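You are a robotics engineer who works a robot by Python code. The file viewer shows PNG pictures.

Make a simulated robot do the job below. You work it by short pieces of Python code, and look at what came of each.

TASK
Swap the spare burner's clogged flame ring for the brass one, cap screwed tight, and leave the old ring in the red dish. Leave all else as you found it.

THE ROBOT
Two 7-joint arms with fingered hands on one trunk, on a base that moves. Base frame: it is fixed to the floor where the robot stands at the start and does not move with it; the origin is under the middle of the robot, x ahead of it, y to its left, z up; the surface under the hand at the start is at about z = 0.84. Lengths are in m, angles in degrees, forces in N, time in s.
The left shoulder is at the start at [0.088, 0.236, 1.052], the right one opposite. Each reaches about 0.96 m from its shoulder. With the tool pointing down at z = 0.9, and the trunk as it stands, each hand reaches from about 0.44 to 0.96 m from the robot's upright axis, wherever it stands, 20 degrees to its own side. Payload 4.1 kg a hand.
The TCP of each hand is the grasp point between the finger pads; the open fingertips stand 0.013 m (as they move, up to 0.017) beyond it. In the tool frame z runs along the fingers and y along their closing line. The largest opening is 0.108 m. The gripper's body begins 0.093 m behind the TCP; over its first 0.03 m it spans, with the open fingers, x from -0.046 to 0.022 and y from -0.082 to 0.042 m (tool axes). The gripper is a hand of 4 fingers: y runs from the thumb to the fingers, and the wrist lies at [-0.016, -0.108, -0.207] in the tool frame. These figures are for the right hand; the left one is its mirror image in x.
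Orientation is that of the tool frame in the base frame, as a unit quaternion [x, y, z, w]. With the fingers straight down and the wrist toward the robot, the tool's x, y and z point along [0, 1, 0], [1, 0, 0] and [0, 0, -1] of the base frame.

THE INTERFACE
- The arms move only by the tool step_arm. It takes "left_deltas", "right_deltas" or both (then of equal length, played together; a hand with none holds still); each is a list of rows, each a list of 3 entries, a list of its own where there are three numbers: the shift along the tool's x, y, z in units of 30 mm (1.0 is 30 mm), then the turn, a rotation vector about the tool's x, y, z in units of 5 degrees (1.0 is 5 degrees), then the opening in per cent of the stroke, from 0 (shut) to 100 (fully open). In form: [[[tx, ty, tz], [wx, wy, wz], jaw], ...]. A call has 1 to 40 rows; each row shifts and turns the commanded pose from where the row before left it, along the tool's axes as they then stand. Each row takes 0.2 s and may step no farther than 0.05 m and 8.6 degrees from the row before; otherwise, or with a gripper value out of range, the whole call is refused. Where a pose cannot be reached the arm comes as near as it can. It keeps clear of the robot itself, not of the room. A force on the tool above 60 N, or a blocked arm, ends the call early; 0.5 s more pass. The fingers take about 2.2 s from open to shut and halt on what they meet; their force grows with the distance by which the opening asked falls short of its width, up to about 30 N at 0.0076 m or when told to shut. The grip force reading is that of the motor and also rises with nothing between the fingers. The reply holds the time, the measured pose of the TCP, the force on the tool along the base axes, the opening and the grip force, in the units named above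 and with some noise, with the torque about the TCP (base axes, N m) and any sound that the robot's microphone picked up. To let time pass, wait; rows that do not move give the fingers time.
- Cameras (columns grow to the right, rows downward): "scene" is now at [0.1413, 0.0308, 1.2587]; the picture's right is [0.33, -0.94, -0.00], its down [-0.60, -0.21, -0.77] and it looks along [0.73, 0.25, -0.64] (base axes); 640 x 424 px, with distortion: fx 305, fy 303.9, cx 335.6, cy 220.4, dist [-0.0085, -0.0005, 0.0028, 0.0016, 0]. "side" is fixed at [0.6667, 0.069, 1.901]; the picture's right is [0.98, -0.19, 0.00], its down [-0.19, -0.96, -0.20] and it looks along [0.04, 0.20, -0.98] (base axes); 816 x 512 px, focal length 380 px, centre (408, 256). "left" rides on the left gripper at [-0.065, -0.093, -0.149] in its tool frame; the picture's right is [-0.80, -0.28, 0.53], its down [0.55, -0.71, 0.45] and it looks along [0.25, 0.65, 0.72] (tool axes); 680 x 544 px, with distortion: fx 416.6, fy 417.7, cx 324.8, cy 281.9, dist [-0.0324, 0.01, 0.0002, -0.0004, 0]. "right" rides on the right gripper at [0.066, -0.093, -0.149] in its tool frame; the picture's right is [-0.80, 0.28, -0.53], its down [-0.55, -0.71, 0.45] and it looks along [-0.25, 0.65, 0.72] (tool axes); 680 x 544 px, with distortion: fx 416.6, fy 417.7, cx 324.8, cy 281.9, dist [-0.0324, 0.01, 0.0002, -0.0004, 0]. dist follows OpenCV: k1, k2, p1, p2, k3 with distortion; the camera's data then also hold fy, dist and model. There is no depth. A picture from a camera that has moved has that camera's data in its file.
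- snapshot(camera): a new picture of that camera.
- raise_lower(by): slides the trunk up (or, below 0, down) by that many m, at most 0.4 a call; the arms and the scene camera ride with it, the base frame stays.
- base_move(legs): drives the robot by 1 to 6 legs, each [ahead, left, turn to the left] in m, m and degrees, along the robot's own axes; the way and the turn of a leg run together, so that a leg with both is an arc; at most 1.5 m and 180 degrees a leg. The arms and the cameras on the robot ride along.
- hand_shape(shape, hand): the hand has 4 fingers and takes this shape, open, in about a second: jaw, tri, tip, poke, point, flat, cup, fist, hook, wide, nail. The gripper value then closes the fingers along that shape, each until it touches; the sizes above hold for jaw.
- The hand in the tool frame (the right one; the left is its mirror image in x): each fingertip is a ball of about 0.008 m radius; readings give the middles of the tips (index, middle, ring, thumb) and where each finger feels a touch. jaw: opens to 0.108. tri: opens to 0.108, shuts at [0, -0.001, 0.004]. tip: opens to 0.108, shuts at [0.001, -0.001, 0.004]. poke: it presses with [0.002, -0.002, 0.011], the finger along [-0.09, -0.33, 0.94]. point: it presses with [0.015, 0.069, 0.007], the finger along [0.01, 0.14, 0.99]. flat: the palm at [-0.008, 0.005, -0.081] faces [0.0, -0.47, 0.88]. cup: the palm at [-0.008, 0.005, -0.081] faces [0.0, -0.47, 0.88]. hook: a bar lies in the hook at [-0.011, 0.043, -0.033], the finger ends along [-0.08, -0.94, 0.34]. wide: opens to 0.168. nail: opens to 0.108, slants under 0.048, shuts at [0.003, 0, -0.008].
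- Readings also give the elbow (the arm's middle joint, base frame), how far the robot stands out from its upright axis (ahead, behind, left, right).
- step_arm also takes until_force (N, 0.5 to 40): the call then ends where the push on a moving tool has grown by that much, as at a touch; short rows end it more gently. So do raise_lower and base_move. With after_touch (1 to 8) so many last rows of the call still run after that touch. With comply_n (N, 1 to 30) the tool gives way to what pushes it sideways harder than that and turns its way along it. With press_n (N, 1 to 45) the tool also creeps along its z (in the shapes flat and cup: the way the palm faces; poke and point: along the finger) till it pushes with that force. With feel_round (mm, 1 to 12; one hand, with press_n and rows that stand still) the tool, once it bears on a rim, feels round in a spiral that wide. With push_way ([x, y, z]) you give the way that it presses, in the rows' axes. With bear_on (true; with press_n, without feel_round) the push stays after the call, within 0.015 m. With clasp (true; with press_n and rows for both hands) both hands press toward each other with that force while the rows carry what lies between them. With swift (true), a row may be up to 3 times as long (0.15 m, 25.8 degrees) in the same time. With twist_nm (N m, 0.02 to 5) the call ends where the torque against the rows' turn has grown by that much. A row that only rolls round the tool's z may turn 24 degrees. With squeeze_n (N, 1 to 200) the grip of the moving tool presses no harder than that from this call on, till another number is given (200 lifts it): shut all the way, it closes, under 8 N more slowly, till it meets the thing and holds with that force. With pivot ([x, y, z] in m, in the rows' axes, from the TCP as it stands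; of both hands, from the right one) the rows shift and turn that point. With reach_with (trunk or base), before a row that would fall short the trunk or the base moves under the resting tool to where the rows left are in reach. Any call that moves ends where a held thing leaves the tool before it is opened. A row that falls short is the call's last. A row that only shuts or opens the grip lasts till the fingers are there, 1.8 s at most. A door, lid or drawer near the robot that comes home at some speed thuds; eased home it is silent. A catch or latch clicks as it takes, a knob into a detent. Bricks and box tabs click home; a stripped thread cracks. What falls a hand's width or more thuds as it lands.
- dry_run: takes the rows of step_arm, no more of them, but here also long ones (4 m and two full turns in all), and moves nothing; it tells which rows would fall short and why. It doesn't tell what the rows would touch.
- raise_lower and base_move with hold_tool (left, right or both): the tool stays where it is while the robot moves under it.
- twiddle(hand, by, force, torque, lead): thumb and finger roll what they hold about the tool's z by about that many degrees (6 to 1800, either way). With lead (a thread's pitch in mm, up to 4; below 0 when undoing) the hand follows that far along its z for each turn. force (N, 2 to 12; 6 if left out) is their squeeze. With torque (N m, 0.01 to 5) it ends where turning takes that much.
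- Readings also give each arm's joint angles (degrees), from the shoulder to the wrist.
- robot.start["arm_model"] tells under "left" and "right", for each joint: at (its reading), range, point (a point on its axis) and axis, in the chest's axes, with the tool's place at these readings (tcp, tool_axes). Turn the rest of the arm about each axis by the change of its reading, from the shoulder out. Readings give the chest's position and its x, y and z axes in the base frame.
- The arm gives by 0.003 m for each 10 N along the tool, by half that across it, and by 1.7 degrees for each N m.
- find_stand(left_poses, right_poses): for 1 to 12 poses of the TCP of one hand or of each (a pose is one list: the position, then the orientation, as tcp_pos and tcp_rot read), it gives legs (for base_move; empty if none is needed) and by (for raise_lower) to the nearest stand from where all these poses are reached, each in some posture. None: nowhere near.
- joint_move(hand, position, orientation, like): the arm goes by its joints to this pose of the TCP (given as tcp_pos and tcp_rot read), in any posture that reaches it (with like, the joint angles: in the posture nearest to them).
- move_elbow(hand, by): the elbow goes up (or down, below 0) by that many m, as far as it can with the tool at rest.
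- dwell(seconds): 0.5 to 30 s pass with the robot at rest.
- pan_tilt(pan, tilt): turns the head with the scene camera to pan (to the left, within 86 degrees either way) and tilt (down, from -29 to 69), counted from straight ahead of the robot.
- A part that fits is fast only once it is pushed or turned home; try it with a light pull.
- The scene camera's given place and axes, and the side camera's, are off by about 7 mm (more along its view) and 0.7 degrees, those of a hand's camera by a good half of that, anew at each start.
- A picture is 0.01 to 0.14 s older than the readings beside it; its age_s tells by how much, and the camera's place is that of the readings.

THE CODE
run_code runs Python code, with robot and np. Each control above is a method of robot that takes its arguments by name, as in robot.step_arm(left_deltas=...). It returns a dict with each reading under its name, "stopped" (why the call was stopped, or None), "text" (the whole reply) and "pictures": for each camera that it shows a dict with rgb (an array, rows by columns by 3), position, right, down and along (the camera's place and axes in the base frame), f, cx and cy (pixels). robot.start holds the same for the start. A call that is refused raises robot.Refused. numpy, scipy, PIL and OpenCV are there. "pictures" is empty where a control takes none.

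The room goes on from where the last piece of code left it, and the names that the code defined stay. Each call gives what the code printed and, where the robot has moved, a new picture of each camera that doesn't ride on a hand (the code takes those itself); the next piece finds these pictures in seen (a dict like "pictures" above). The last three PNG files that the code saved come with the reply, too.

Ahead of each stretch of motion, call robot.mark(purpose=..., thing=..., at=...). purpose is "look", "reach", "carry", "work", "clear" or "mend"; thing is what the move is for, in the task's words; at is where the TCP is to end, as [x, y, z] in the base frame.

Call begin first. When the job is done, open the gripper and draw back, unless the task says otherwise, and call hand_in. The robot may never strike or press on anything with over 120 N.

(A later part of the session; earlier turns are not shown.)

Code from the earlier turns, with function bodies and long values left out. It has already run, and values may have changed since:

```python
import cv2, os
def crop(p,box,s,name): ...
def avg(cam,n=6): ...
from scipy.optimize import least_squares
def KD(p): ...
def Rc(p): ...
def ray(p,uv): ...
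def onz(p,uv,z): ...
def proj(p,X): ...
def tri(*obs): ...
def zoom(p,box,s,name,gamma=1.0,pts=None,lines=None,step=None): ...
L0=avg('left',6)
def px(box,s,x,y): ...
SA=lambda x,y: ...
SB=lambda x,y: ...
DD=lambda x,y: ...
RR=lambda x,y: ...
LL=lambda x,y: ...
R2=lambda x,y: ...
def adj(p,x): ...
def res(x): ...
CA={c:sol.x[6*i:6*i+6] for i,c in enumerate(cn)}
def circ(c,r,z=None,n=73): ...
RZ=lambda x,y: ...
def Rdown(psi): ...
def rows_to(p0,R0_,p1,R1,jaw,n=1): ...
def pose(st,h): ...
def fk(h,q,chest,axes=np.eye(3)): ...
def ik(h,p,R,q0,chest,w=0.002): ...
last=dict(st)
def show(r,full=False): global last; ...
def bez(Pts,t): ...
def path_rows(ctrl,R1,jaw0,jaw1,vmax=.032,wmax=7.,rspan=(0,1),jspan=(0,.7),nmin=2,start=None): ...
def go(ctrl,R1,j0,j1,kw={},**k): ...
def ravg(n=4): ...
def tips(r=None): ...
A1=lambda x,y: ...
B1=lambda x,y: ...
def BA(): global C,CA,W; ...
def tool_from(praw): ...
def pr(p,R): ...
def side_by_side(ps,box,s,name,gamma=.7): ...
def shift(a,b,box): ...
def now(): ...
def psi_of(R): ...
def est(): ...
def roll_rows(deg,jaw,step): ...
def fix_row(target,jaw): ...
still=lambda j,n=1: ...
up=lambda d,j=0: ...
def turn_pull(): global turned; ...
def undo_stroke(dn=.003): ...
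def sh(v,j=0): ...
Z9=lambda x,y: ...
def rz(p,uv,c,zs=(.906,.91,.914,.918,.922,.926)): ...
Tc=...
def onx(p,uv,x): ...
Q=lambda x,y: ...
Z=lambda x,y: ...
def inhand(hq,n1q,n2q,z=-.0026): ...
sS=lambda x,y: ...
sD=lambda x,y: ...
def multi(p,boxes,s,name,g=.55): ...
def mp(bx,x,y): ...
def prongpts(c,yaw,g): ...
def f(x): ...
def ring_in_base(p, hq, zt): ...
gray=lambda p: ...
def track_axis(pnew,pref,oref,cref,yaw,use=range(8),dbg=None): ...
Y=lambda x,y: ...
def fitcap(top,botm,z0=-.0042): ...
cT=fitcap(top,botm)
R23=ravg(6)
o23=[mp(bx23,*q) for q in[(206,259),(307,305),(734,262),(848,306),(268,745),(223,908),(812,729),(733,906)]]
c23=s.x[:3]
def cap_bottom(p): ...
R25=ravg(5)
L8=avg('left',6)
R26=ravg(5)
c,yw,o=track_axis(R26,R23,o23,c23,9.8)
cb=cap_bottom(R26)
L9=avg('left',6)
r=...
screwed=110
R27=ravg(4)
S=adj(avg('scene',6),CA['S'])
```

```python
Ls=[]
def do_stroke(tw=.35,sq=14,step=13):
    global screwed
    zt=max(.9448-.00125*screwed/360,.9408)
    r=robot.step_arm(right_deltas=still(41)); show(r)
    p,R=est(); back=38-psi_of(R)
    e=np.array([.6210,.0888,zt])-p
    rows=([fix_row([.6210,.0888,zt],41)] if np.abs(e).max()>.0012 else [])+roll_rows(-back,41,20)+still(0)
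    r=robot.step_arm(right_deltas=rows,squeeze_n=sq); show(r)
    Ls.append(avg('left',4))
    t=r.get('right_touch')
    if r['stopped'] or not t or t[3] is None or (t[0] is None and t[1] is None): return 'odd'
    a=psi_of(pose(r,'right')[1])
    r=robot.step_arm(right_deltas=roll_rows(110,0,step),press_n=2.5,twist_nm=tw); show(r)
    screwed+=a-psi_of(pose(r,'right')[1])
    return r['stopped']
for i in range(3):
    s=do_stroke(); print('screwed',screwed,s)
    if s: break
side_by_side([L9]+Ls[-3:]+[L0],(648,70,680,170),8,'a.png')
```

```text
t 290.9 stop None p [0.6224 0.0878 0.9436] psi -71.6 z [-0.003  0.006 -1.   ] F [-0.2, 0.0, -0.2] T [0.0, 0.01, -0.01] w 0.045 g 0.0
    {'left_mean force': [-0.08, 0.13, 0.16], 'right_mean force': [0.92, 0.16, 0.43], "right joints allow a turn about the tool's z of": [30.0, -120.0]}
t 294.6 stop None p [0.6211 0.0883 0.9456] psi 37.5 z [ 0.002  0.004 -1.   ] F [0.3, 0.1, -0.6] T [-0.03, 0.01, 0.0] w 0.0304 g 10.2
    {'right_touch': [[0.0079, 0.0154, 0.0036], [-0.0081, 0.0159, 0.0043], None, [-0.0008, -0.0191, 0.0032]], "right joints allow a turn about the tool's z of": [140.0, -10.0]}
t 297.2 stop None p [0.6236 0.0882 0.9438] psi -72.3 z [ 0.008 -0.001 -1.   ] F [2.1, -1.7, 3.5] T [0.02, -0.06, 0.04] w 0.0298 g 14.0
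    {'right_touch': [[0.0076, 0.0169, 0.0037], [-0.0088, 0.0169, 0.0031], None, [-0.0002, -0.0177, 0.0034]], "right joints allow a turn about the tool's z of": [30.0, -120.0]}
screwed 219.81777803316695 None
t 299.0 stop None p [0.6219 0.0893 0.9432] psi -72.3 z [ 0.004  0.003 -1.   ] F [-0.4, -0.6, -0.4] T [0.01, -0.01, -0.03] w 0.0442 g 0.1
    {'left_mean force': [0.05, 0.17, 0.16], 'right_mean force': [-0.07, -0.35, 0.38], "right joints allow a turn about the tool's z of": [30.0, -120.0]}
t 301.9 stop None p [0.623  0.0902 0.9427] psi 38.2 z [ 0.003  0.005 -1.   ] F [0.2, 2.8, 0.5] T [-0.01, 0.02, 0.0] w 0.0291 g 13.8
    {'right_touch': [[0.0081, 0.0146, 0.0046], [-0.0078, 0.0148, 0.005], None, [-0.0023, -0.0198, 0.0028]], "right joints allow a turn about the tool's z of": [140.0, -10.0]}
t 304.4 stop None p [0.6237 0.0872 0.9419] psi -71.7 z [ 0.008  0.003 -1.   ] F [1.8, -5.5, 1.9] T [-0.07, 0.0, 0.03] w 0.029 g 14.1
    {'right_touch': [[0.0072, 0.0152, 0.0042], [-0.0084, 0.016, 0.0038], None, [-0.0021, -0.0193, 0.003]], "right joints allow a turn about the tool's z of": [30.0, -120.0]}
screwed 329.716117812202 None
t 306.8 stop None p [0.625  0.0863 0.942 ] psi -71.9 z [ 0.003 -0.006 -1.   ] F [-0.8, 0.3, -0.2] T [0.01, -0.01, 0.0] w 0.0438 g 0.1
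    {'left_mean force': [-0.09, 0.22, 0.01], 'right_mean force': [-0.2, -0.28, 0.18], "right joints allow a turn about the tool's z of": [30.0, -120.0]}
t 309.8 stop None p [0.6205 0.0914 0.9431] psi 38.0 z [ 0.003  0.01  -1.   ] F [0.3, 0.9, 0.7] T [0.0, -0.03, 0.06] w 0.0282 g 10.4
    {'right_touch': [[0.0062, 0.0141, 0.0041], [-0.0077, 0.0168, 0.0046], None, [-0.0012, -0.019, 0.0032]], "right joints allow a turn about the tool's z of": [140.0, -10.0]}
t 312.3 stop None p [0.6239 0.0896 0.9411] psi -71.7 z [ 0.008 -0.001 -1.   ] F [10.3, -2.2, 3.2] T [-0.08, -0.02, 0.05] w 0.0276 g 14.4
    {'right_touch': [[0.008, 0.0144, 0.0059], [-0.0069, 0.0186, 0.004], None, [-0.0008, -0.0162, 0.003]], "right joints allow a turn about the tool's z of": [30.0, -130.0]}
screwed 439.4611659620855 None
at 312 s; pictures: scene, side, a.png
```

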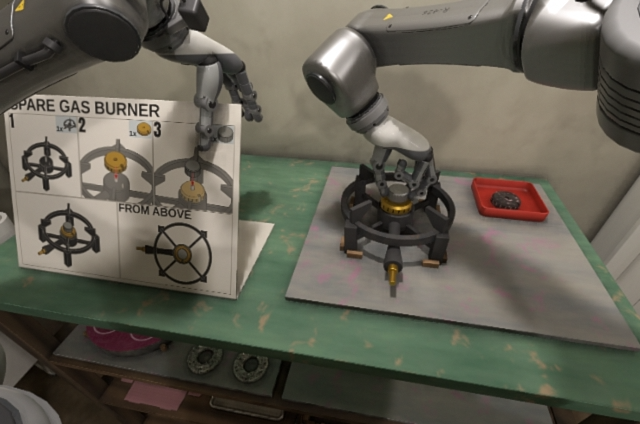

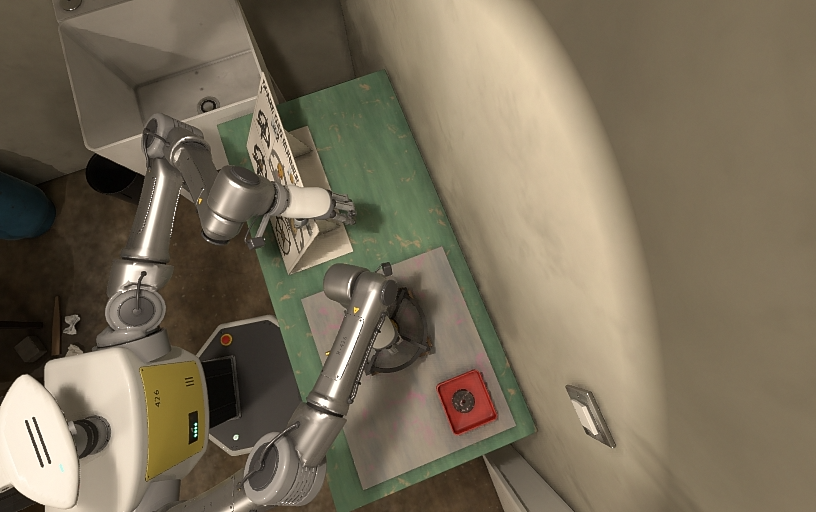

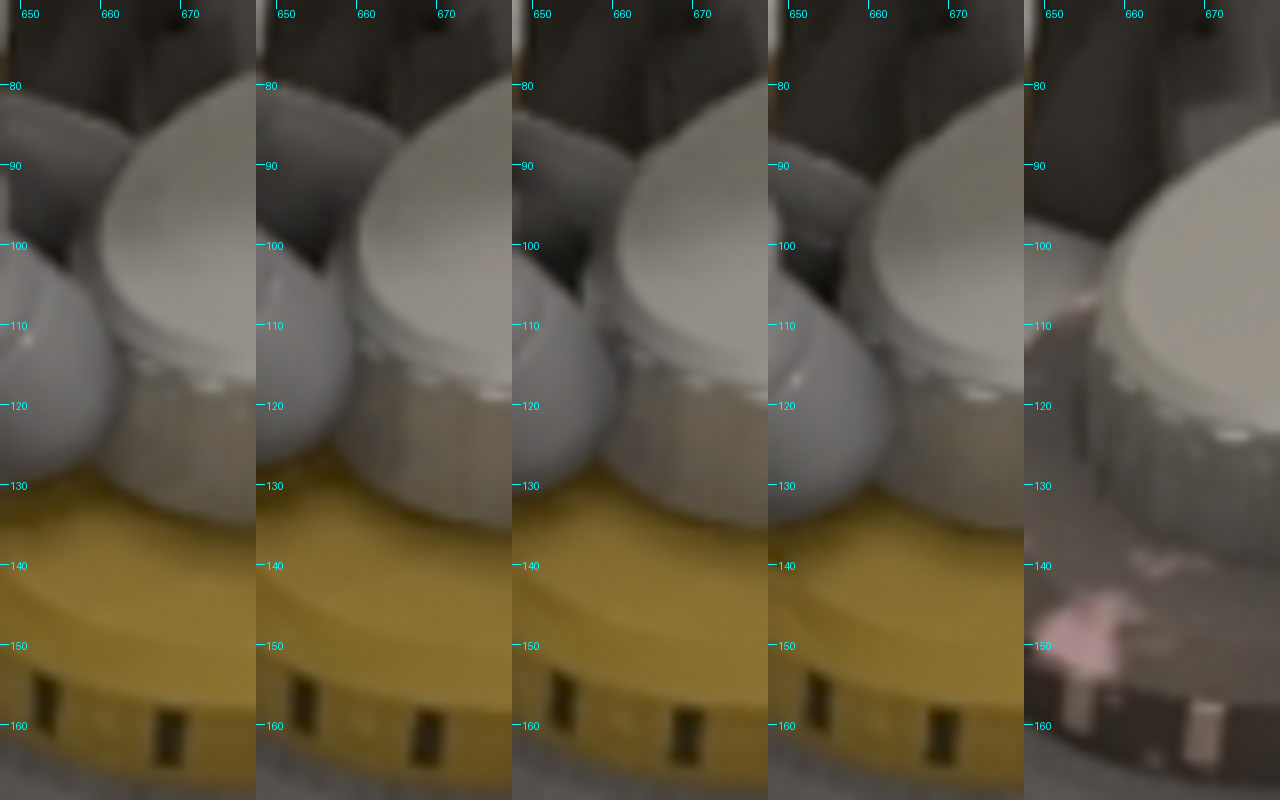

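```python
corr=np.array([.0015,-.0026,.003])
def do_stroke(tw=.35,sq=14,step=13):
    global screwed,corr
    p,R=pose(last,'right'); back=38-psi_of(R)
    fx=[[[float(x) for x in R.inv().apply(corr)/.03],[0,0,0],41]] if np.linalg.norm(corr)>.0009 else []
    if fx: corr=np.zeros(3)
    r=robot.step_arm(right_deltas=still(41)+fx+roll_rows(-back,41,20)+still(0),squeeze_n=sq); show(r)
    Ls.append(avg('left',4))
    t=r.get('right_touch')
    if r['stopped'] or not t or t[3] is None or (t[0] is None and t[1] is None): return 'odd'
    p,R=est(); a=psi_of(R)
    zt=max(.9448-.00125*(screwed+110)/360,.9408); e=np.array([.6210,.0888,zt])-p; print('   err',e)
    corr=np.where(np.abs(e)>.001,.6*e,0)
    r=robot.step_arm(right_deltas=roll_rows(110,0,step),twist_nm=tw); show(r)
    screwed+=a-psi_of(pose(r,'right')[1])
    return r['stopped']
for i in range(4):
    s=do_stroke(); print('screwed',screwed,s)
    if s: break
side_by_side(Ls[-4:]+[L0],(648,70,680,170),8,'a.png')
```

```text
t 316.6 stop None p [0.6212 0.0891 0.9432] psi 37.5 z [ 0.004  0.007 -1.   ] F [1.3, 0.0, 0.3] T [0.01, -0.02, 0.01] w 0.0319 g 10.4
    {'right_touch': [[0.0077, 0.0144, 0.0042], [-0.0068, 0.0163, 0.0044], None, [-0.0003, -0.0201, 0.0032]], "right joints allow a turn about the tool's z of": [140.0, -20.0]}
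   err [-0.0004 -0.0008  0.0001]
t 319.1 stop None p [0.6228 0.0869 0.9434] psi -72.3 z [ 0.006 -0.001 -1.   ] F [1.9, -3.0, 0.1] T [-0.07, -0.01, 0.01] w 0.0293 g 14.2
    {'right_touch': [[0.0086, 0.0146, 0.0034], [-0.0081, 0.0157, 0.0039], None, [-0.0009, -0.0195, 0.0035]], "right joints allow a turn about the tool's z of": [30.0, -120.0]}
screwed 549.3133794843709 None
t 323.4 stop None p [0.6212 0.0888 0.9444] psi 37.9 z [ 0.003  0.005 -1.   ] F [-0.5, 0.1, -0.2] T [0.01, -0.02, 0.0] w 0.0309 g 13.9
    {'right_touch': [[0.0075, 0.0159, 0.0046], [-0.0071, 0.0172, 0.004], None, [-0.0014, -0.0199, 0.0013]], "right joints allow a turn about the tool's z of": [140.0, -10.0]}
   err [-0.0004 -0.     -0.0014]
t 325.9 stop None p [0.622  0.0885 0.9427] psi -71.9 z [ 0.006 -0.001 -1.   ] F [-1.4, -4.0, -0.6] T [-0.06, 0.01, 0.02] w 0.0297 g 14.6
    {'right_touch': [[0.0068, 0.0155, 0.0039], [-0.0073, 0.0167, 0.0036], None, [-0.0022, -0.0174, 0.0021]], "right joints allow a turn about the tool's z of": [30.0, -120.0]}
screwed 659.1241882131162 None
t 330.2 stop None p [0.6215 0.0904 0.9436] psi 38.2 z [ 0.001  0.006 -1.   ] F [1.5, 1.1, 0.4] T [0.05, -0.01, -0.01] w 0.0281 g 10.0
    {'right_touch': [[0.007, 0.0159, 0.0051], [-0.0069, 0.0148, 0.0041], None, [-0.0001, -0.0185, 0.0019]], "right joints allow a turn about the tool's z of": [140.0, -10.0]}
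   err [-0.0004 -0.0006 -0.0011]
t 332.7 stop None p [0.6218 0.087  0.9422] psi -71.8 z [ 0.001  0.004 -1.   ] F [3.8, -2.4, -0.3] T [-0.06, -0.05, 0.02] w 0.0272 g 13.8
    {'right_touch': [[0.0075, 0.0158, 0.0052], [-0.0068, 0.0155, 0.0038], None, [-0.0008, -0.0191, 0.0014]], "right joints allow a turn about the tool's z of": [30.0, -120.0]}
screwed 769.070621383335 None
t 338.0 stop None p [0.6209 0.09   0.9433] psi 37.7 z [ 0.001  0.006 -1.   ] F [-0.4, 0.3, 0.8] T [0.0, -0.03, 0.0] w 0.0302 g 13.9
    {'right_touch': [[0.0072, 0.0155, 0.0046], [-0.0081, 0.0144, 0.0036], None, [-0.0013, -0.0195, 0.0035]], "right joints allow a turn about the tool's z of": [140.0, -20.0]}
   err [ 0.0003 -0.0011 -0.0011]
t 340.5 stop None p [0.6222 0.0883 0.9428] psi -72.4 z [ 0.007  0.005 -1.   ] F [2.3, -2.7, -0.8] T [-0.03, -0.02, 0.04] w 0.0293 g 14.1
    {'right_touch': [[0.0085, 0.0155, 0.0038], [-0.0082, 0.0158, 0.0044], None, [-0.0034, -0.0198, 0.0028]], "right joints allow a turn about the tool's z of": [30.0, -120.0]}
screwed 879.2038813714414 None
at 340 s; pictures: scene, side, a.png
```

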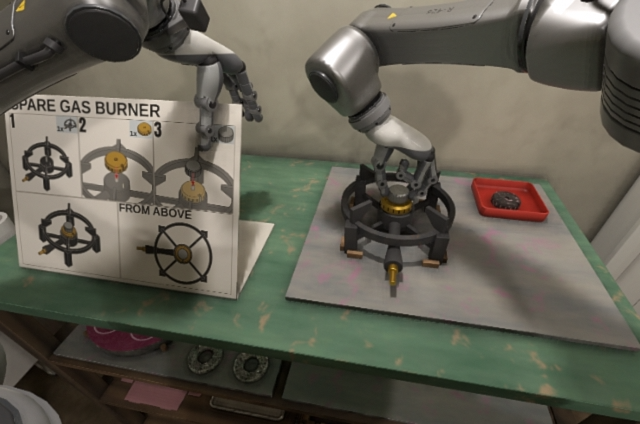

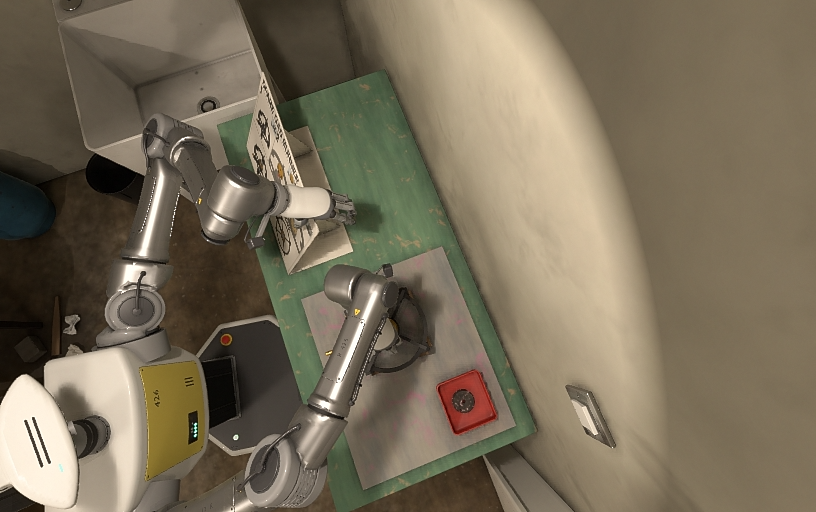

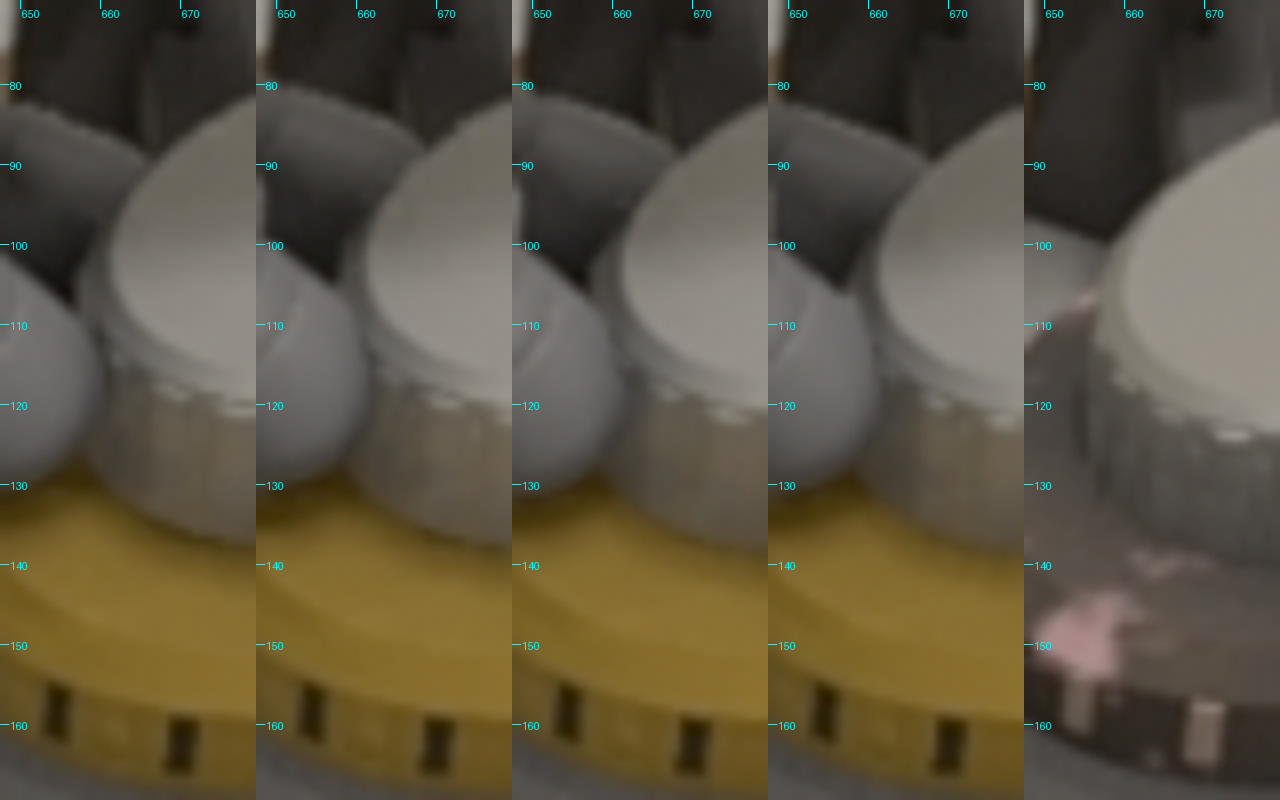

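```python
for i in range(7):
    s=do_stroke(tw=.25,sq=16,step=13 if screwed<1150 else 10); print('screwed',screwed,s)
    if s or last['right_ft_torque'][2]>.15: break
side_by_side(Ls[-4:]+[L0],(648,70,680,170),8,'a.png')
```

```text
t 345.0 stop None p [0.6211 0.0883 0.9424] psi 38.2 z [ 0.002  0.004 -1.   ] F [0.3, -0.5, 0.0] T [-0.01, 0.01, -0.05] w 0.0291 g 10.9
    {'right_touch': [[0.0071, 0.0162, 0.0038], [-0.0071, 0.016, 0.0039], None, [-0.0019, -0.0192, 0.0024]], "right joints allow a turn about the tool's z of": [140.0, -10.0]}
   err [ 0.      0.0006 -0.0008]
t 347.5 stop None p [0.6211 0.0885 0.9415] psi -71.7 z [ 0.005  0.005 -1.   ] F [-1.8, -4.8, -0.2] T [-0.09, -0.06, 0.06] w 0.0291 g 15.9
    {'right_touch': [[0.0062, 0.0176, 0.0033], [-0.0074, 0.0159, 0.0044], None, [-0.0015, -0.0178, 0.0016]], "right joints allow a turn about the tool's z of": [30.0, -120.0]}
screwed 989.1164744256656 None
t 352.6 stop None p [0.622  0.0891 0.9427] psi 37.9 z [-0.     0.009 -1.   ] F [0.1, 0.2, -0.1] T [0.01, 0.01, 0.0] w 0.0303 g 11.7
    {'right_touch': [[0.0084, 0.0155, 0.0045], [-0.0077, 0.0162, 0.0031], None, [-0.0013, -0.0189, 0.0024]], "right joints allow a turn about the tool's z of": [140.0, -10.0]}
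   err [-0.0007 -0.0003 -0.0014]
t 355.1 stop None p [0.6219 0.0873 0.9425] psi -72.1 z [ 0.003  0.005 -1.   ] F [0.1, -2.9, -0.2] T [-0.06, -0.05, 0.02] w 0.0271 g 16.2
    {'right_touch': [[0.0084, 0.0172, 0.0055], [-0.0089, 0.0162, 0.0039], None, [-0.0005, -0.0181, 0.0022]], "right joints allow a turn about the tool's z of": [30.0, -120.0]}
screwed 1099.0994397798172 None
t 359.2 stop None p [0.621  0.0878 0.9419] psi 37.9 z [ 0.003  0.01  -1.   ] F [0.7, -0.2, -0.3] T [0.02, -0.02, 0.0] w 0.0311 g 11.0
    {'right_touch': [[0.0072, 0.0164, 0.0041], [-0.0085, 0.0158, 0.0036], None, [-0.0024, -0.0191, 0.0027]], "right joints allow a turn about the tool's z of": [140.0, -10.0]}
   err [ 0.0003  0.001  -0.001 ]
t 361.7 stop None p [0.6206 0.0882 0.9419] psi -72.1 z [ 0.002 -0.002 -1.   ] F [-1.3, -2.2, 1.3] T [-0.06, -0.04, 0.05] w 0.0288 g 15.6
    {'right_touch': [[0.0079, 0.0162, 0.004], [-0.0075, 0.017, 0.0037], None, [-0.001, -0.0186, 0.0017]], "right joints allow a turn about the tool's z of": [30.0, -120.0]}
screwed 1209.1086597402818 None
t 365.8 stop None p [0.622  0.0891 0.9415] psi 38.2 z [-0.     0.004 -1.   ] F [0.1, -0.7, -0.4] T [0.06, -0.05, 0.02] w 0.0311 g 11.7
    {'right_touch': [[0.0069, 0.0158, 0.0041], [-0.0071, 0.0153, 0.004], None, [-0.0016, -0.0203, 0.0013]], "right joints allow a turn about the tool's z of": [140.0, -10.0]}
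   err [-0.0013  0.0002 -0.0007]
t 368.7 stop None p [0.6209 0.0872 0.941 ] psi -71.9 z [ 0.003 -0.004 -1.   ] F [-0.2, -4.1, -0.6] T [-0.12, -0.01, 0.05] w 0.0279 g 16.0
    {'right_touch': [[0.0075, 0.016, 0.0043], [-0.007, 0.0151, 0.0033], None, [-0.0015, -0.0192, 0.0013]], "right joints allow a turn about the tool's z of": [30.0, -120.0]}
screwed 1319.228343258103 None
t 372.8 stop None p [0.6211 0.0877 0.9426] psi 37.9 z [ 0.004  0.007 -1.   ] F [1.3, 0.1, -0.4] T [0.05, -0.01, 0.01] w 0.0279 g 16.4
    {'right_touch': [[0.009, 0.0158, 0.0052], [-0.0087, 0.0146, 0.0039], None, [-0.0013, -0.0191, 0.0023]], "right joints allow a turn about the tool's z of": [140.0, -10.0]}
   err [-0.0002  0.0001 -0.0011]
t 375.7 stop None p [0.6208 0.0875 0.9421] psi -71.8 z [-0.     0.002 -1.   ] F [-3.3, -6.4, -0.5] T [-0.02, -0.01, 0.03] w 0.0262 g 16.2
    {'right_touch': [[0.0099, 0.016, 0.0053], [-0.008, 0.0163, 0.0041], None, [-0.0009, -0.0193, 0.002]], "right joints allow a turn about the tool's z of": [30.0, -120.0]}
screwed 1428.9255364248938 None
t 381.3 stop None p [0.6208 0.0892 0.9423] psi 37.6 z [ 0.009  0.005 -1.   ] F [0.7, 0.0, 0.0] T [0.0, -0.06, -0.01] w 0.0318 g 12.4
    {'right_touch': [[0.0073, 0.0158, 0.0028], [-0.0068, 0.0157, 0.0037], None, [-0.0016, -0.0183, 0.0024]], "right joints allow a turn about the tool's z of": [140.0, -20.0]}
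   err [-0.0003 -0.0009 -0.0009]
t 383.9 stop stopped in row 10 (right hand): the torque grew by the amount asked; the commanded pose is now the measured one p [0.6221 0.0884 0.9416] psi -47.7 z [ 0.007  0.009 -1.   ] F [2.1, 2.0, 0.3] T [0.02, -0.02, 0.11] w 0.0292 g 16.2
    {'right_touch': [[0.0065, 0.0147, 0.0031], [-0.0071, 0.0155, 0.0025], None, [-0.0009, -0.0188, 0.0025]], "right joints allow a turn about the tool's z of": [60.0, -100.0], 'stopped in row 10 (right hand)': 'the torque grew by the amount asked; the commanded pose is now the measured one'}
screwed 1514.2287508501452 stopped in row 10 (right hand): the torque grew by the amount asked; the commanded pose is now the measured one
at 384 s; pictures: scene, side, a.png
```

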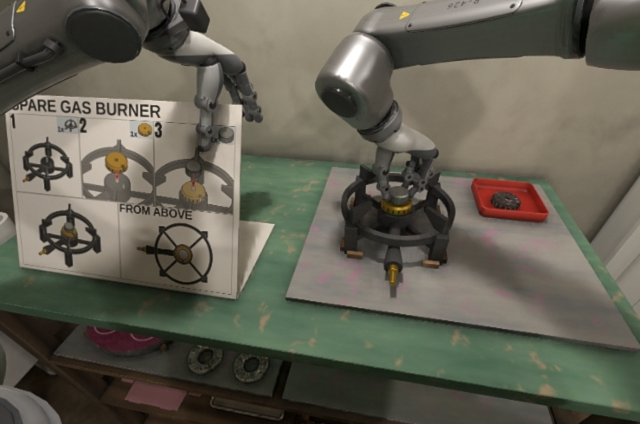

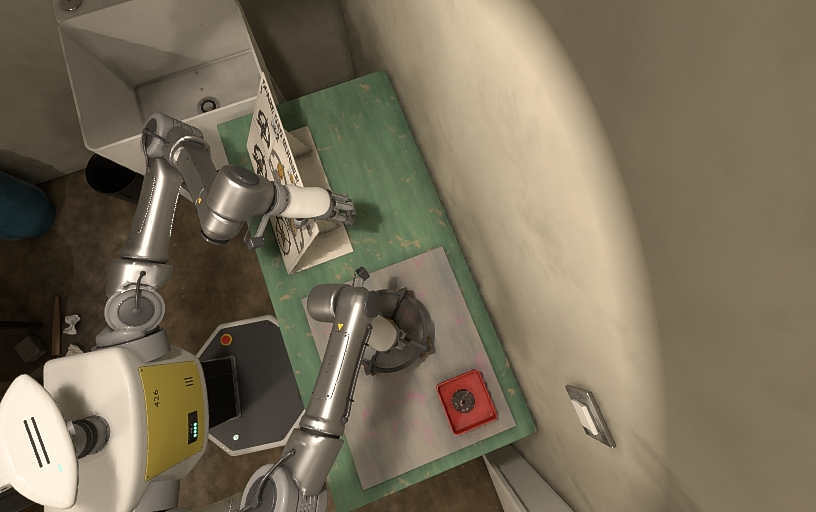

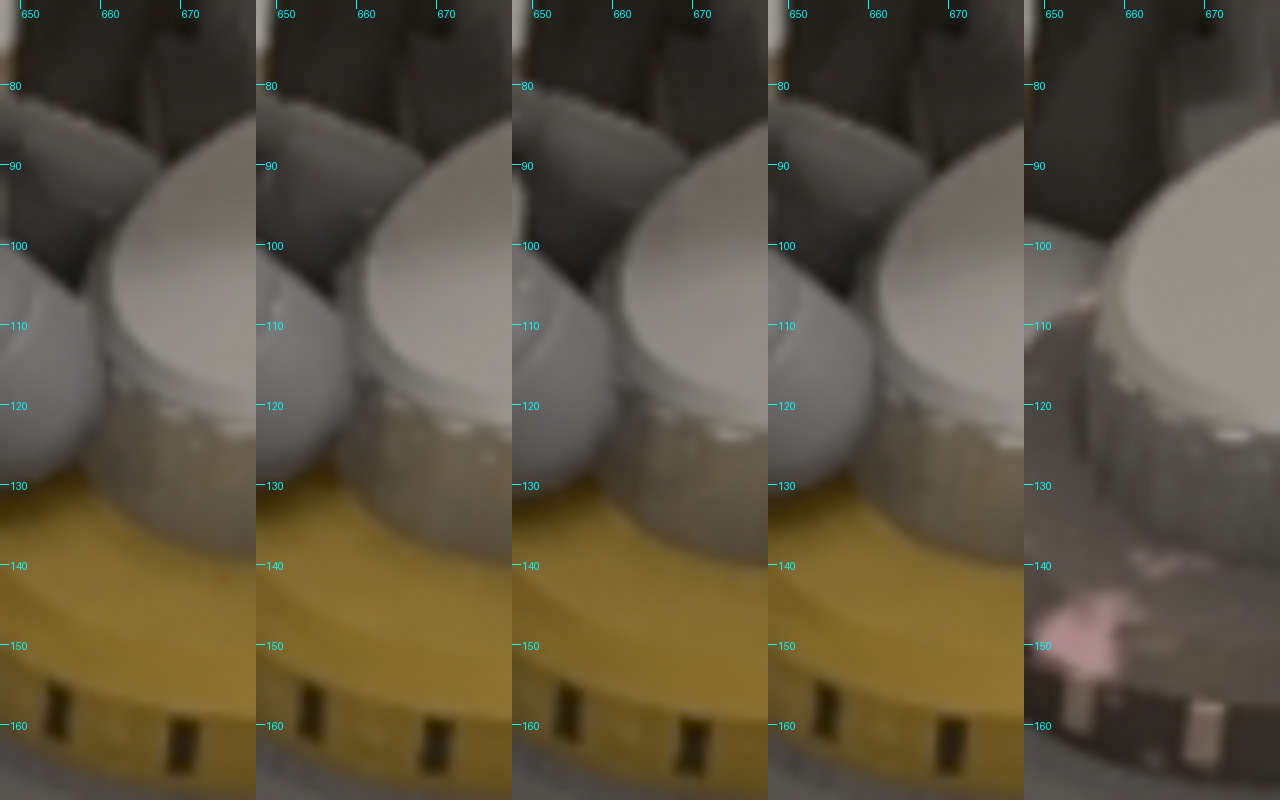

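```python
Ra_=ravg(4)
r=robot.step_arm(right_deltas=still(0,2)+[[[0,0,0],[0,0,.5],0]]*13+still(0,2),squeeze_n=30,twist_nm=.6); show(r); pr(*now()); print(r['text'][-400:]); print(r['right_fingertips'])
Rb_=ravg(4)
side_by_side([Ra_,Rb_],(225,300,370,450),5,'a.png',.6)
```

```text
t 389.0 stop None p [0.6252 0.0872 0.9407] psi -79.3 z [ 0.011  0.009 -1.   ] F [13.1, 2.9, 0.2] T [-0.15, -0.06, 0.55] w 0.0224 g 30.3
    {'left_mean force': [-0.04, 0.0, 0.34], 'right_mean force': [13.76, 2.27, 0.13], 'right_touch': [[0.0079, 0.0124, 0.0027], [-0.0075, 0.0168, 0.0042], None, [-0.0018, -0.019, 0.0022]], "right joints allow a turn about the tool's z of": [30.0, -130.0]}
[0.6249 0.0889 0.9404] psi -79.34 [ 0.0105  0.0073 -0.9999]
-77.8, 107.7, -46.4]
right_elbow: [0.4287, -0.102, 1.2073]
right joints allow a turn about the tool's z of: [30.0, -130.0]
trunk travel left (down, up): [-0.551, 0.389]
robot x, y, heading: [0.0017, -0.001, 0.4]
stands out: [0.694, 0.289, 0.669, 0.311]
chest position: [0.0065, 0.0024, 1.0437]
chest axes: [[1.0, 0.0, -0.0063], [0.0, 1.0, -0.0029], [0.0063, 0.0029, 1.0]]
head pan, tilt: [19.1, 39.5]
[[0.0107, 0.0151, 0.005], [-0.0078, 0.021, 0.0035], [-0.0276, -0.0052, -0.0705], [-0.0006, -0.0237, 0.0027]]
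at 389 s; pictures: scene, side, a.png
```

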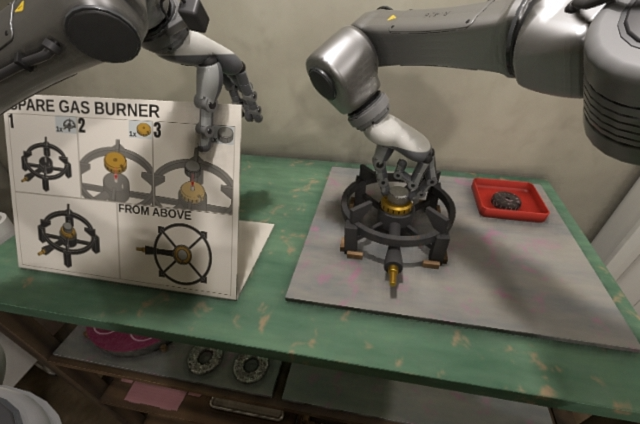

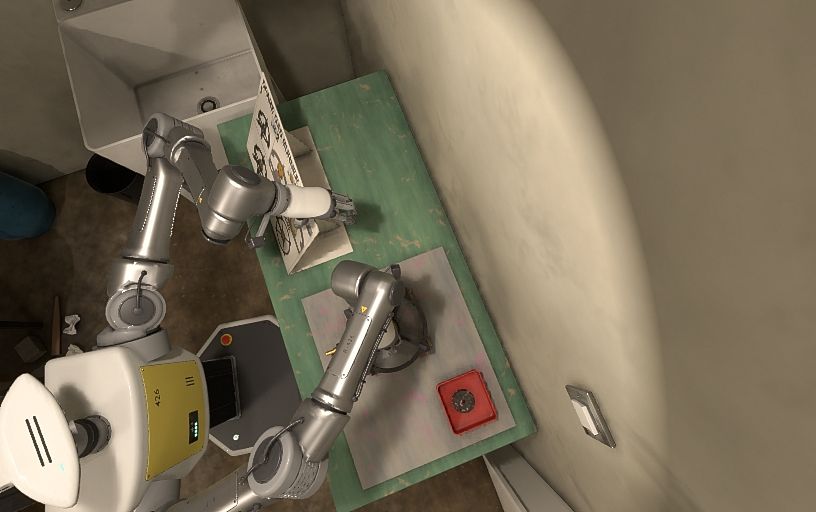

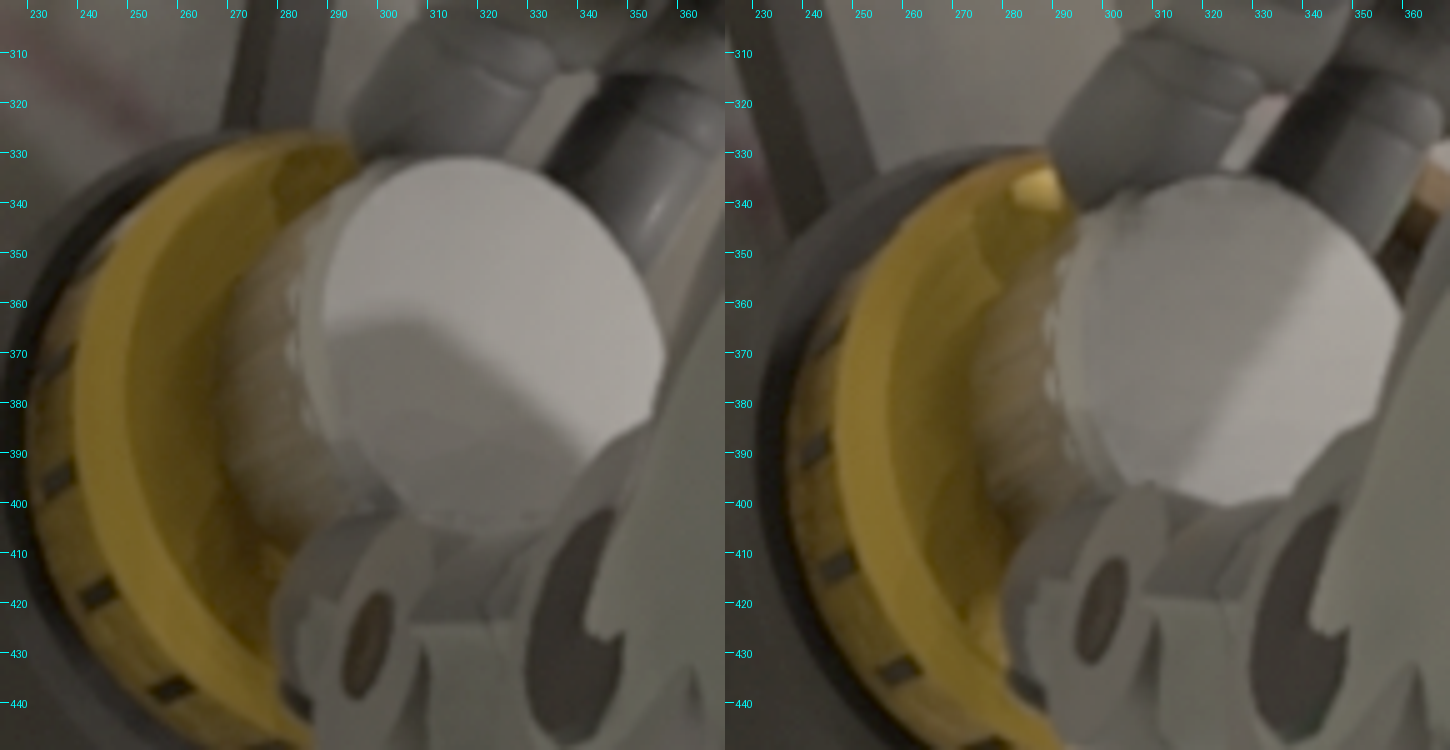

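```python
Rb_=ravg(12); Sb=avg('scene',8)
r=robot.step_arm(right_deltas=[[[0,0,0],[0,0,.5],0]]*3+still(0,2),twist_nm=.35); show(r); pr(*now()); print(r['right_fingertips'])
Rc_=ravg(12)
def enh(p):
    q=dict(p); a=p['rgb'].astype(float); b=cv2.GaussianBlur(a,(0,0),4); q['rgb']=np.clip(110+(a-b)*6+(b-b[330:410,270:310].mean())*.8,0,255).astype(np.uint8); return q
side_by_side([enh(Rb_),enh(Rc_)],(228,325,318,445),7.5,'a.png',1)
```

```text
t 390.5 stop None p [0.6257 0.087  0.9415] psi -86.8 z [ 0.014  0.004 -1.   ] F [13.2, 0.8, 0.1] T [-0.1, -0.07, 0.55] w 0.0223 g 30.3
    {'left_mean force': [0.1, 0.18, -0.22], 'right_mean force': [14.1, 1.57, 0.0], 'right_touch': [[0.0082, 0.0113, 0.0037], [-0.0071, 0.0169, 0.0046], None, [-0.002, -0.0193, 0.0022]], "right joints allow a turn about the tool's z of": [20.0, -140.0]}
[0.6252 0.0874 0.9414] psi -86.78 [ 0.0133  0.0026 -0.9999]
[[0.0101, 0.0157, 0.0038], [-0.0072, 0.0204, 0.0049], [-0.0276, -0.0052, -0.0705], [-0.0006, -0.0237, 0.0027]]
at 391 s; pictures: scene, side, a.png
```

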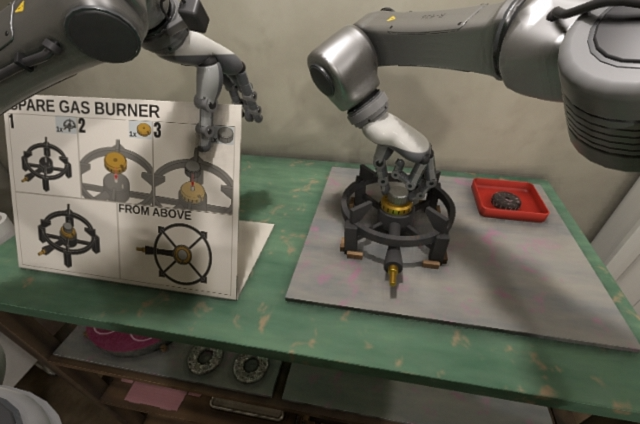

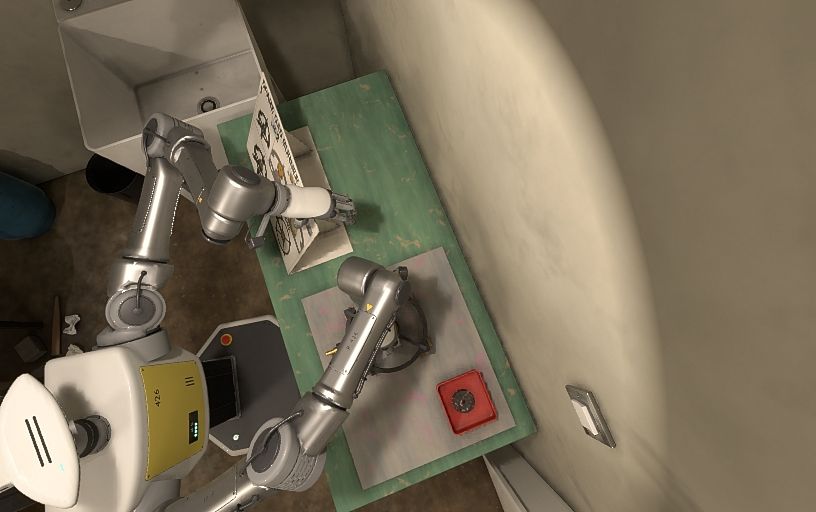

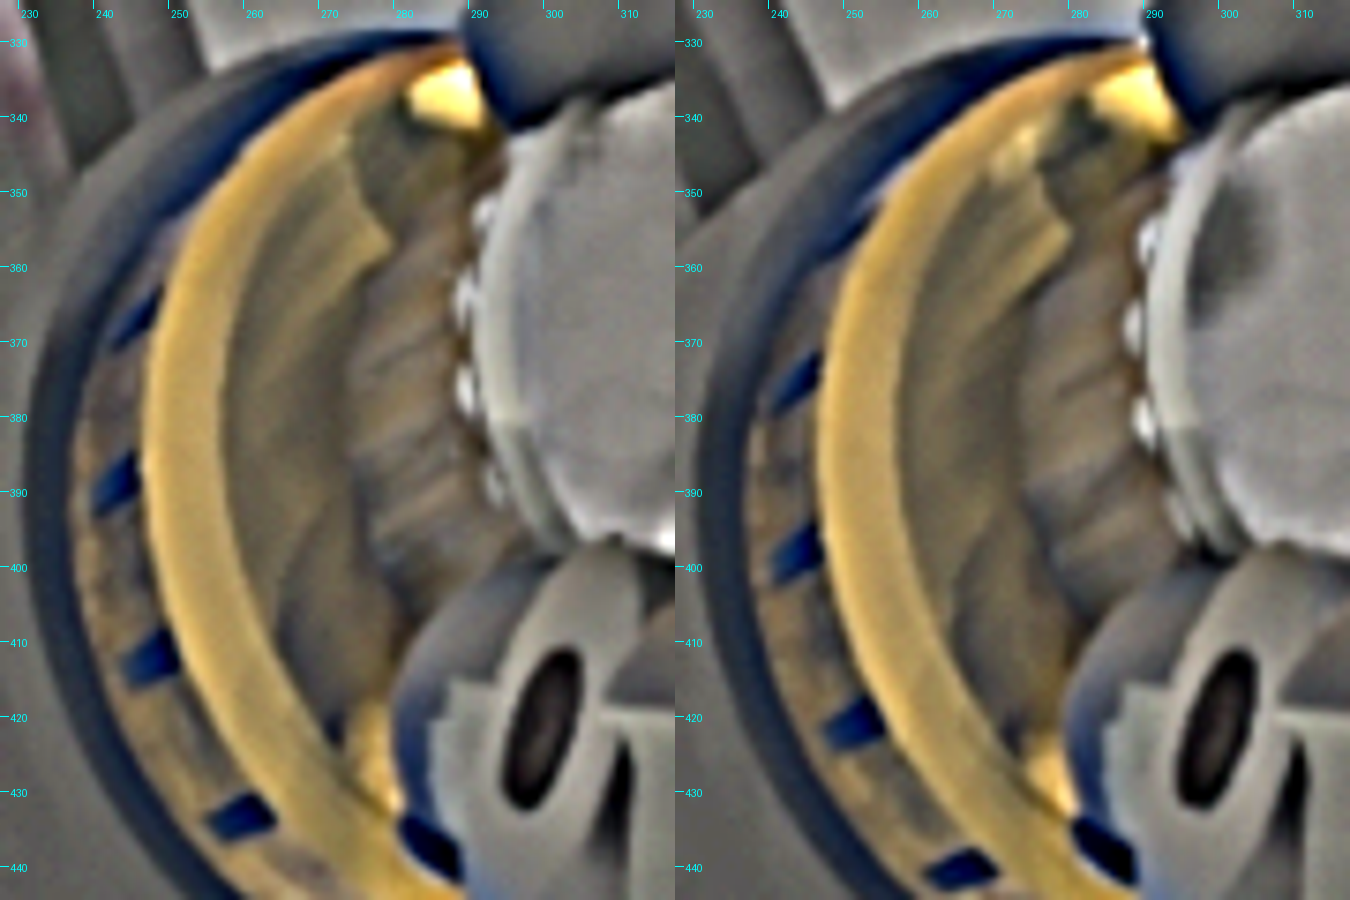

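```python
def unwrap(p,c,r_,zs,angs):
    g=cv2.cvtColor(p['rgb'],cv2.COLOR_RGB2GRAY).astype(np.float32); out=[]
    for z in zs:
        X=np.c_[c[0]+r_*np.cos(np.radians(angs)),c[1]+r_*np.sin(np.radians(angs)),np.full(len(angs),z)]
        uv=proj(p,X).astype(np.float32); out.append(cv2.remap(g,uv[None,:,0],uv[None,:,1],cv2.INTER_CUBIC)[0])
    return np.array(out)
angs=np.arange(-40,70,.25)
import matplotlib; matplotlib.use('Agg'); import matplotlib.pyplot as plt
fig,axs=plt.subplots(3,1,figsize=(12,9))
for p,l in((Rb_,'before'),(Rc_,'after')):
    c=onz(p,(327.5,373),.9443)
    axs[0].plot(angs,unwrap(p,c,.0185,np.arange(.9415,.9432,.0004),angs).mean(0),label=l)
    axs[1].plot(angs,unwrap(p,c,.0185,np.arange(.929,.939,.001),angs).mean(0))
    axs[2].plot(angs,unwrap(p,c,.029,np.arange(.915,.920,.001),angs).mean(0))
axs[0].legend(); [a.grid() for a in axs]; plt.savefig('a.png',dpi=90)
```

```text
Traceback (most recent call last):
  File "code62", line 9, in <module>
    import matplotlib; matplotlib.use('Agg'); import matplotlib.pyplot as plt
    ^^^^^^^^^^^^^^^^^
ModuleNotFoundError: No module named 'matplotlib'
at 391 s; pictures: none, as the robot has not moved
```

```python
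from scipy.ndimage import gaussian_filter1d as gf
def sig(p,r_,zs):
    c=onz(p,(327.5,373),.9443); a=unwrap(p,c,r_,zs,angs).mean(0); return a-gf(a,30)
for n,r_,zs in(('knurl top',.0185,np.arange(.9415,.9432,.0004)),('knurl side',.0185,np.arange(.929,.939,.001)),('ring ports',.029,np.arange(.915,.920,.001))):
    a=sig(Rb_,r_,zs); b=sig(Rc_,r_,zs); m=(angs>-10)&(angs<45)
    cc=[np.corrcoef(a[m],np.roll(b,k)[m])[0,1] for k in range(-30,31)]; k=int(np.argmax(cc)); print(n,'turn in base frame',-(k-30)*.25,'deg, corr',round(cc[k],2))
```

```text
knurl top turn in base frame 4.0 deg, corr 0.55
knurl side turn in base frame -6.0 deg, corr 0.56
ring ports turn in base frame -1.75 deg, corr 0.72
at 391 s; pictures: none, as the robot has not moved
```

```python
def angles(p,qs,z,c):
    X=np.array([onz(p,q,z) for q in qs])-c; return np.degrees(np.arctan2(X[:,1],X[:,0])).round(1),np.hypot(X[:,0],X[:,1]).round(4)
E=lambda x,y:px((228,325),7.5,x%675,y)
for p,gl,po in((Rb_,[(485,212),(466,297),(466,390),(497,487)],[(138,320),(115,483),(150,660),(240,817)]),(Rc_,[(1148,245),(1135,328),(1145,423),(1180,518)],[(798,383),(797,550),(855,724),(960,868)])):
    Xp=np.array([onz(p,E(*q),.9172) for q in po])
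    s=least_squares(lambda c:np.hypot(*(Xp[:,:2]-c).T)-.029,[.621,.088]); c=np.r_[s.x,0]
    print(c,'knurl',angles(p,[E(*q) for q in gl],.9425,c),'ports',angles(p,[E(*q) for q in po],.9172,c)[0])
```

```text
[0.6205 0.0897 0.    ] knurl (array([11.9, 27.2, 42.4, 58.2]), array([0.0194, 0.0193, 0.0195, 0.0192])) ports [18.6 38.3 58.5 78.4]
[0.6207 0.0884 0.    ] knurl (array([10.2, 24.6, 39.9, 55.5]), array([0.0194, 0.0195, 0.0195, 0.0194])) ports [18.7 38.2 58.6 78.5]
at 391 s; pictures: none, as the robot has not moved
```

```python
r=robot.step_arm(right_deltas=still(41)); show(r)
p,R=est(); e=np.array([.6210,.0888,.9412])-p; print(e)
fx=[[[float(x) for x in R.inv().apply(.6*e)/.03],[0,0,0],41]] if np.linalg.norm(e)>.0015 else []
r=robot.step_arm(right_deltas=fx+roll_rows(-50,41,17)+still(0)+still(0,2),squeeze_n=200); show(r); pr(*now())
Rd_=ravg(10)
r=robot.step_arm(right_deltas=[[[0,0,0],[0,0,.5],0]]*6+still(0,2),twist_nm=.9); show(r); pr(*now())
Re_=ravg(10)
side_by_side([enh(Rd_),enh(Re_)],(222,325,312,445),7.5,'a.png',1)
```

```text
t 393.2 stop None p [0.6263 0.0873 0.9414] psi -85.5 z [ 0.016 -0.003 -1.   ] F [-1.0, 0.0, -0.4] T [-0.02, 0.01, 0.02] w 0.0453 g 0.0
    {'left_mean force': [0.11, -0.05, -0.01], 'right_mean force': [0.55, 0.19, -0.25], "right joints allow a turn about the tool's z of": [20.0, -140.0]}
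[-0.0045  0.0022 -0.0005]
t 396.5 stop None p [0.6192 0.0869 0.9416] psi -37.7 z [ 0.005  0.003 -1.   ] F [0.5, -3.0, 0.1] T [-0.01, -0.05, 0.01] w 0.026 g 29.9
    {'left_mean force': [-0.03, -0.17, -0.22], 'right_mean force': [0.52, -2.77, 0.0], 'right_touch': [[0.0092, 0.0182, 0.0036], [-0.0077, 0.0178, 0.0044], None, [-0.0006, -0.0174, 0.0017]], "right joints allow a turn about the tool's z of": [70.0, -90.0]}
[0.6181 0.0881 0.9407] psi -37.77 [ 0.0067  0.0024 -1.    ]
t 399.0 stop None p [0.6198 0.0881 0.9399] psi -51.7 z [ 0.004  0.008 -1.   ] F [0.2, -2.3, -0.3] T [-0.05, -0.08, 0.34] w 0.0254 g 30.5
    {'left_mean force': [-0.09, -0.2, 0.29], 'right_mean force': [0.36, -2.68, 0.12], 'right_touch': [[0.0094, 0.0164, 0.0039], [-0.0063, 0.0196, 0.0036], None, [-0.001, -0.0157, 0.0014]], "right joints allow a turn about the tool's z of": [50.0, -110.0]}
[0.618  0.0885 0.9401] psi -51.86 [ 0.0042  0.0058 -1.    ]
at 399 s; pictures: scene, side, a.png
```

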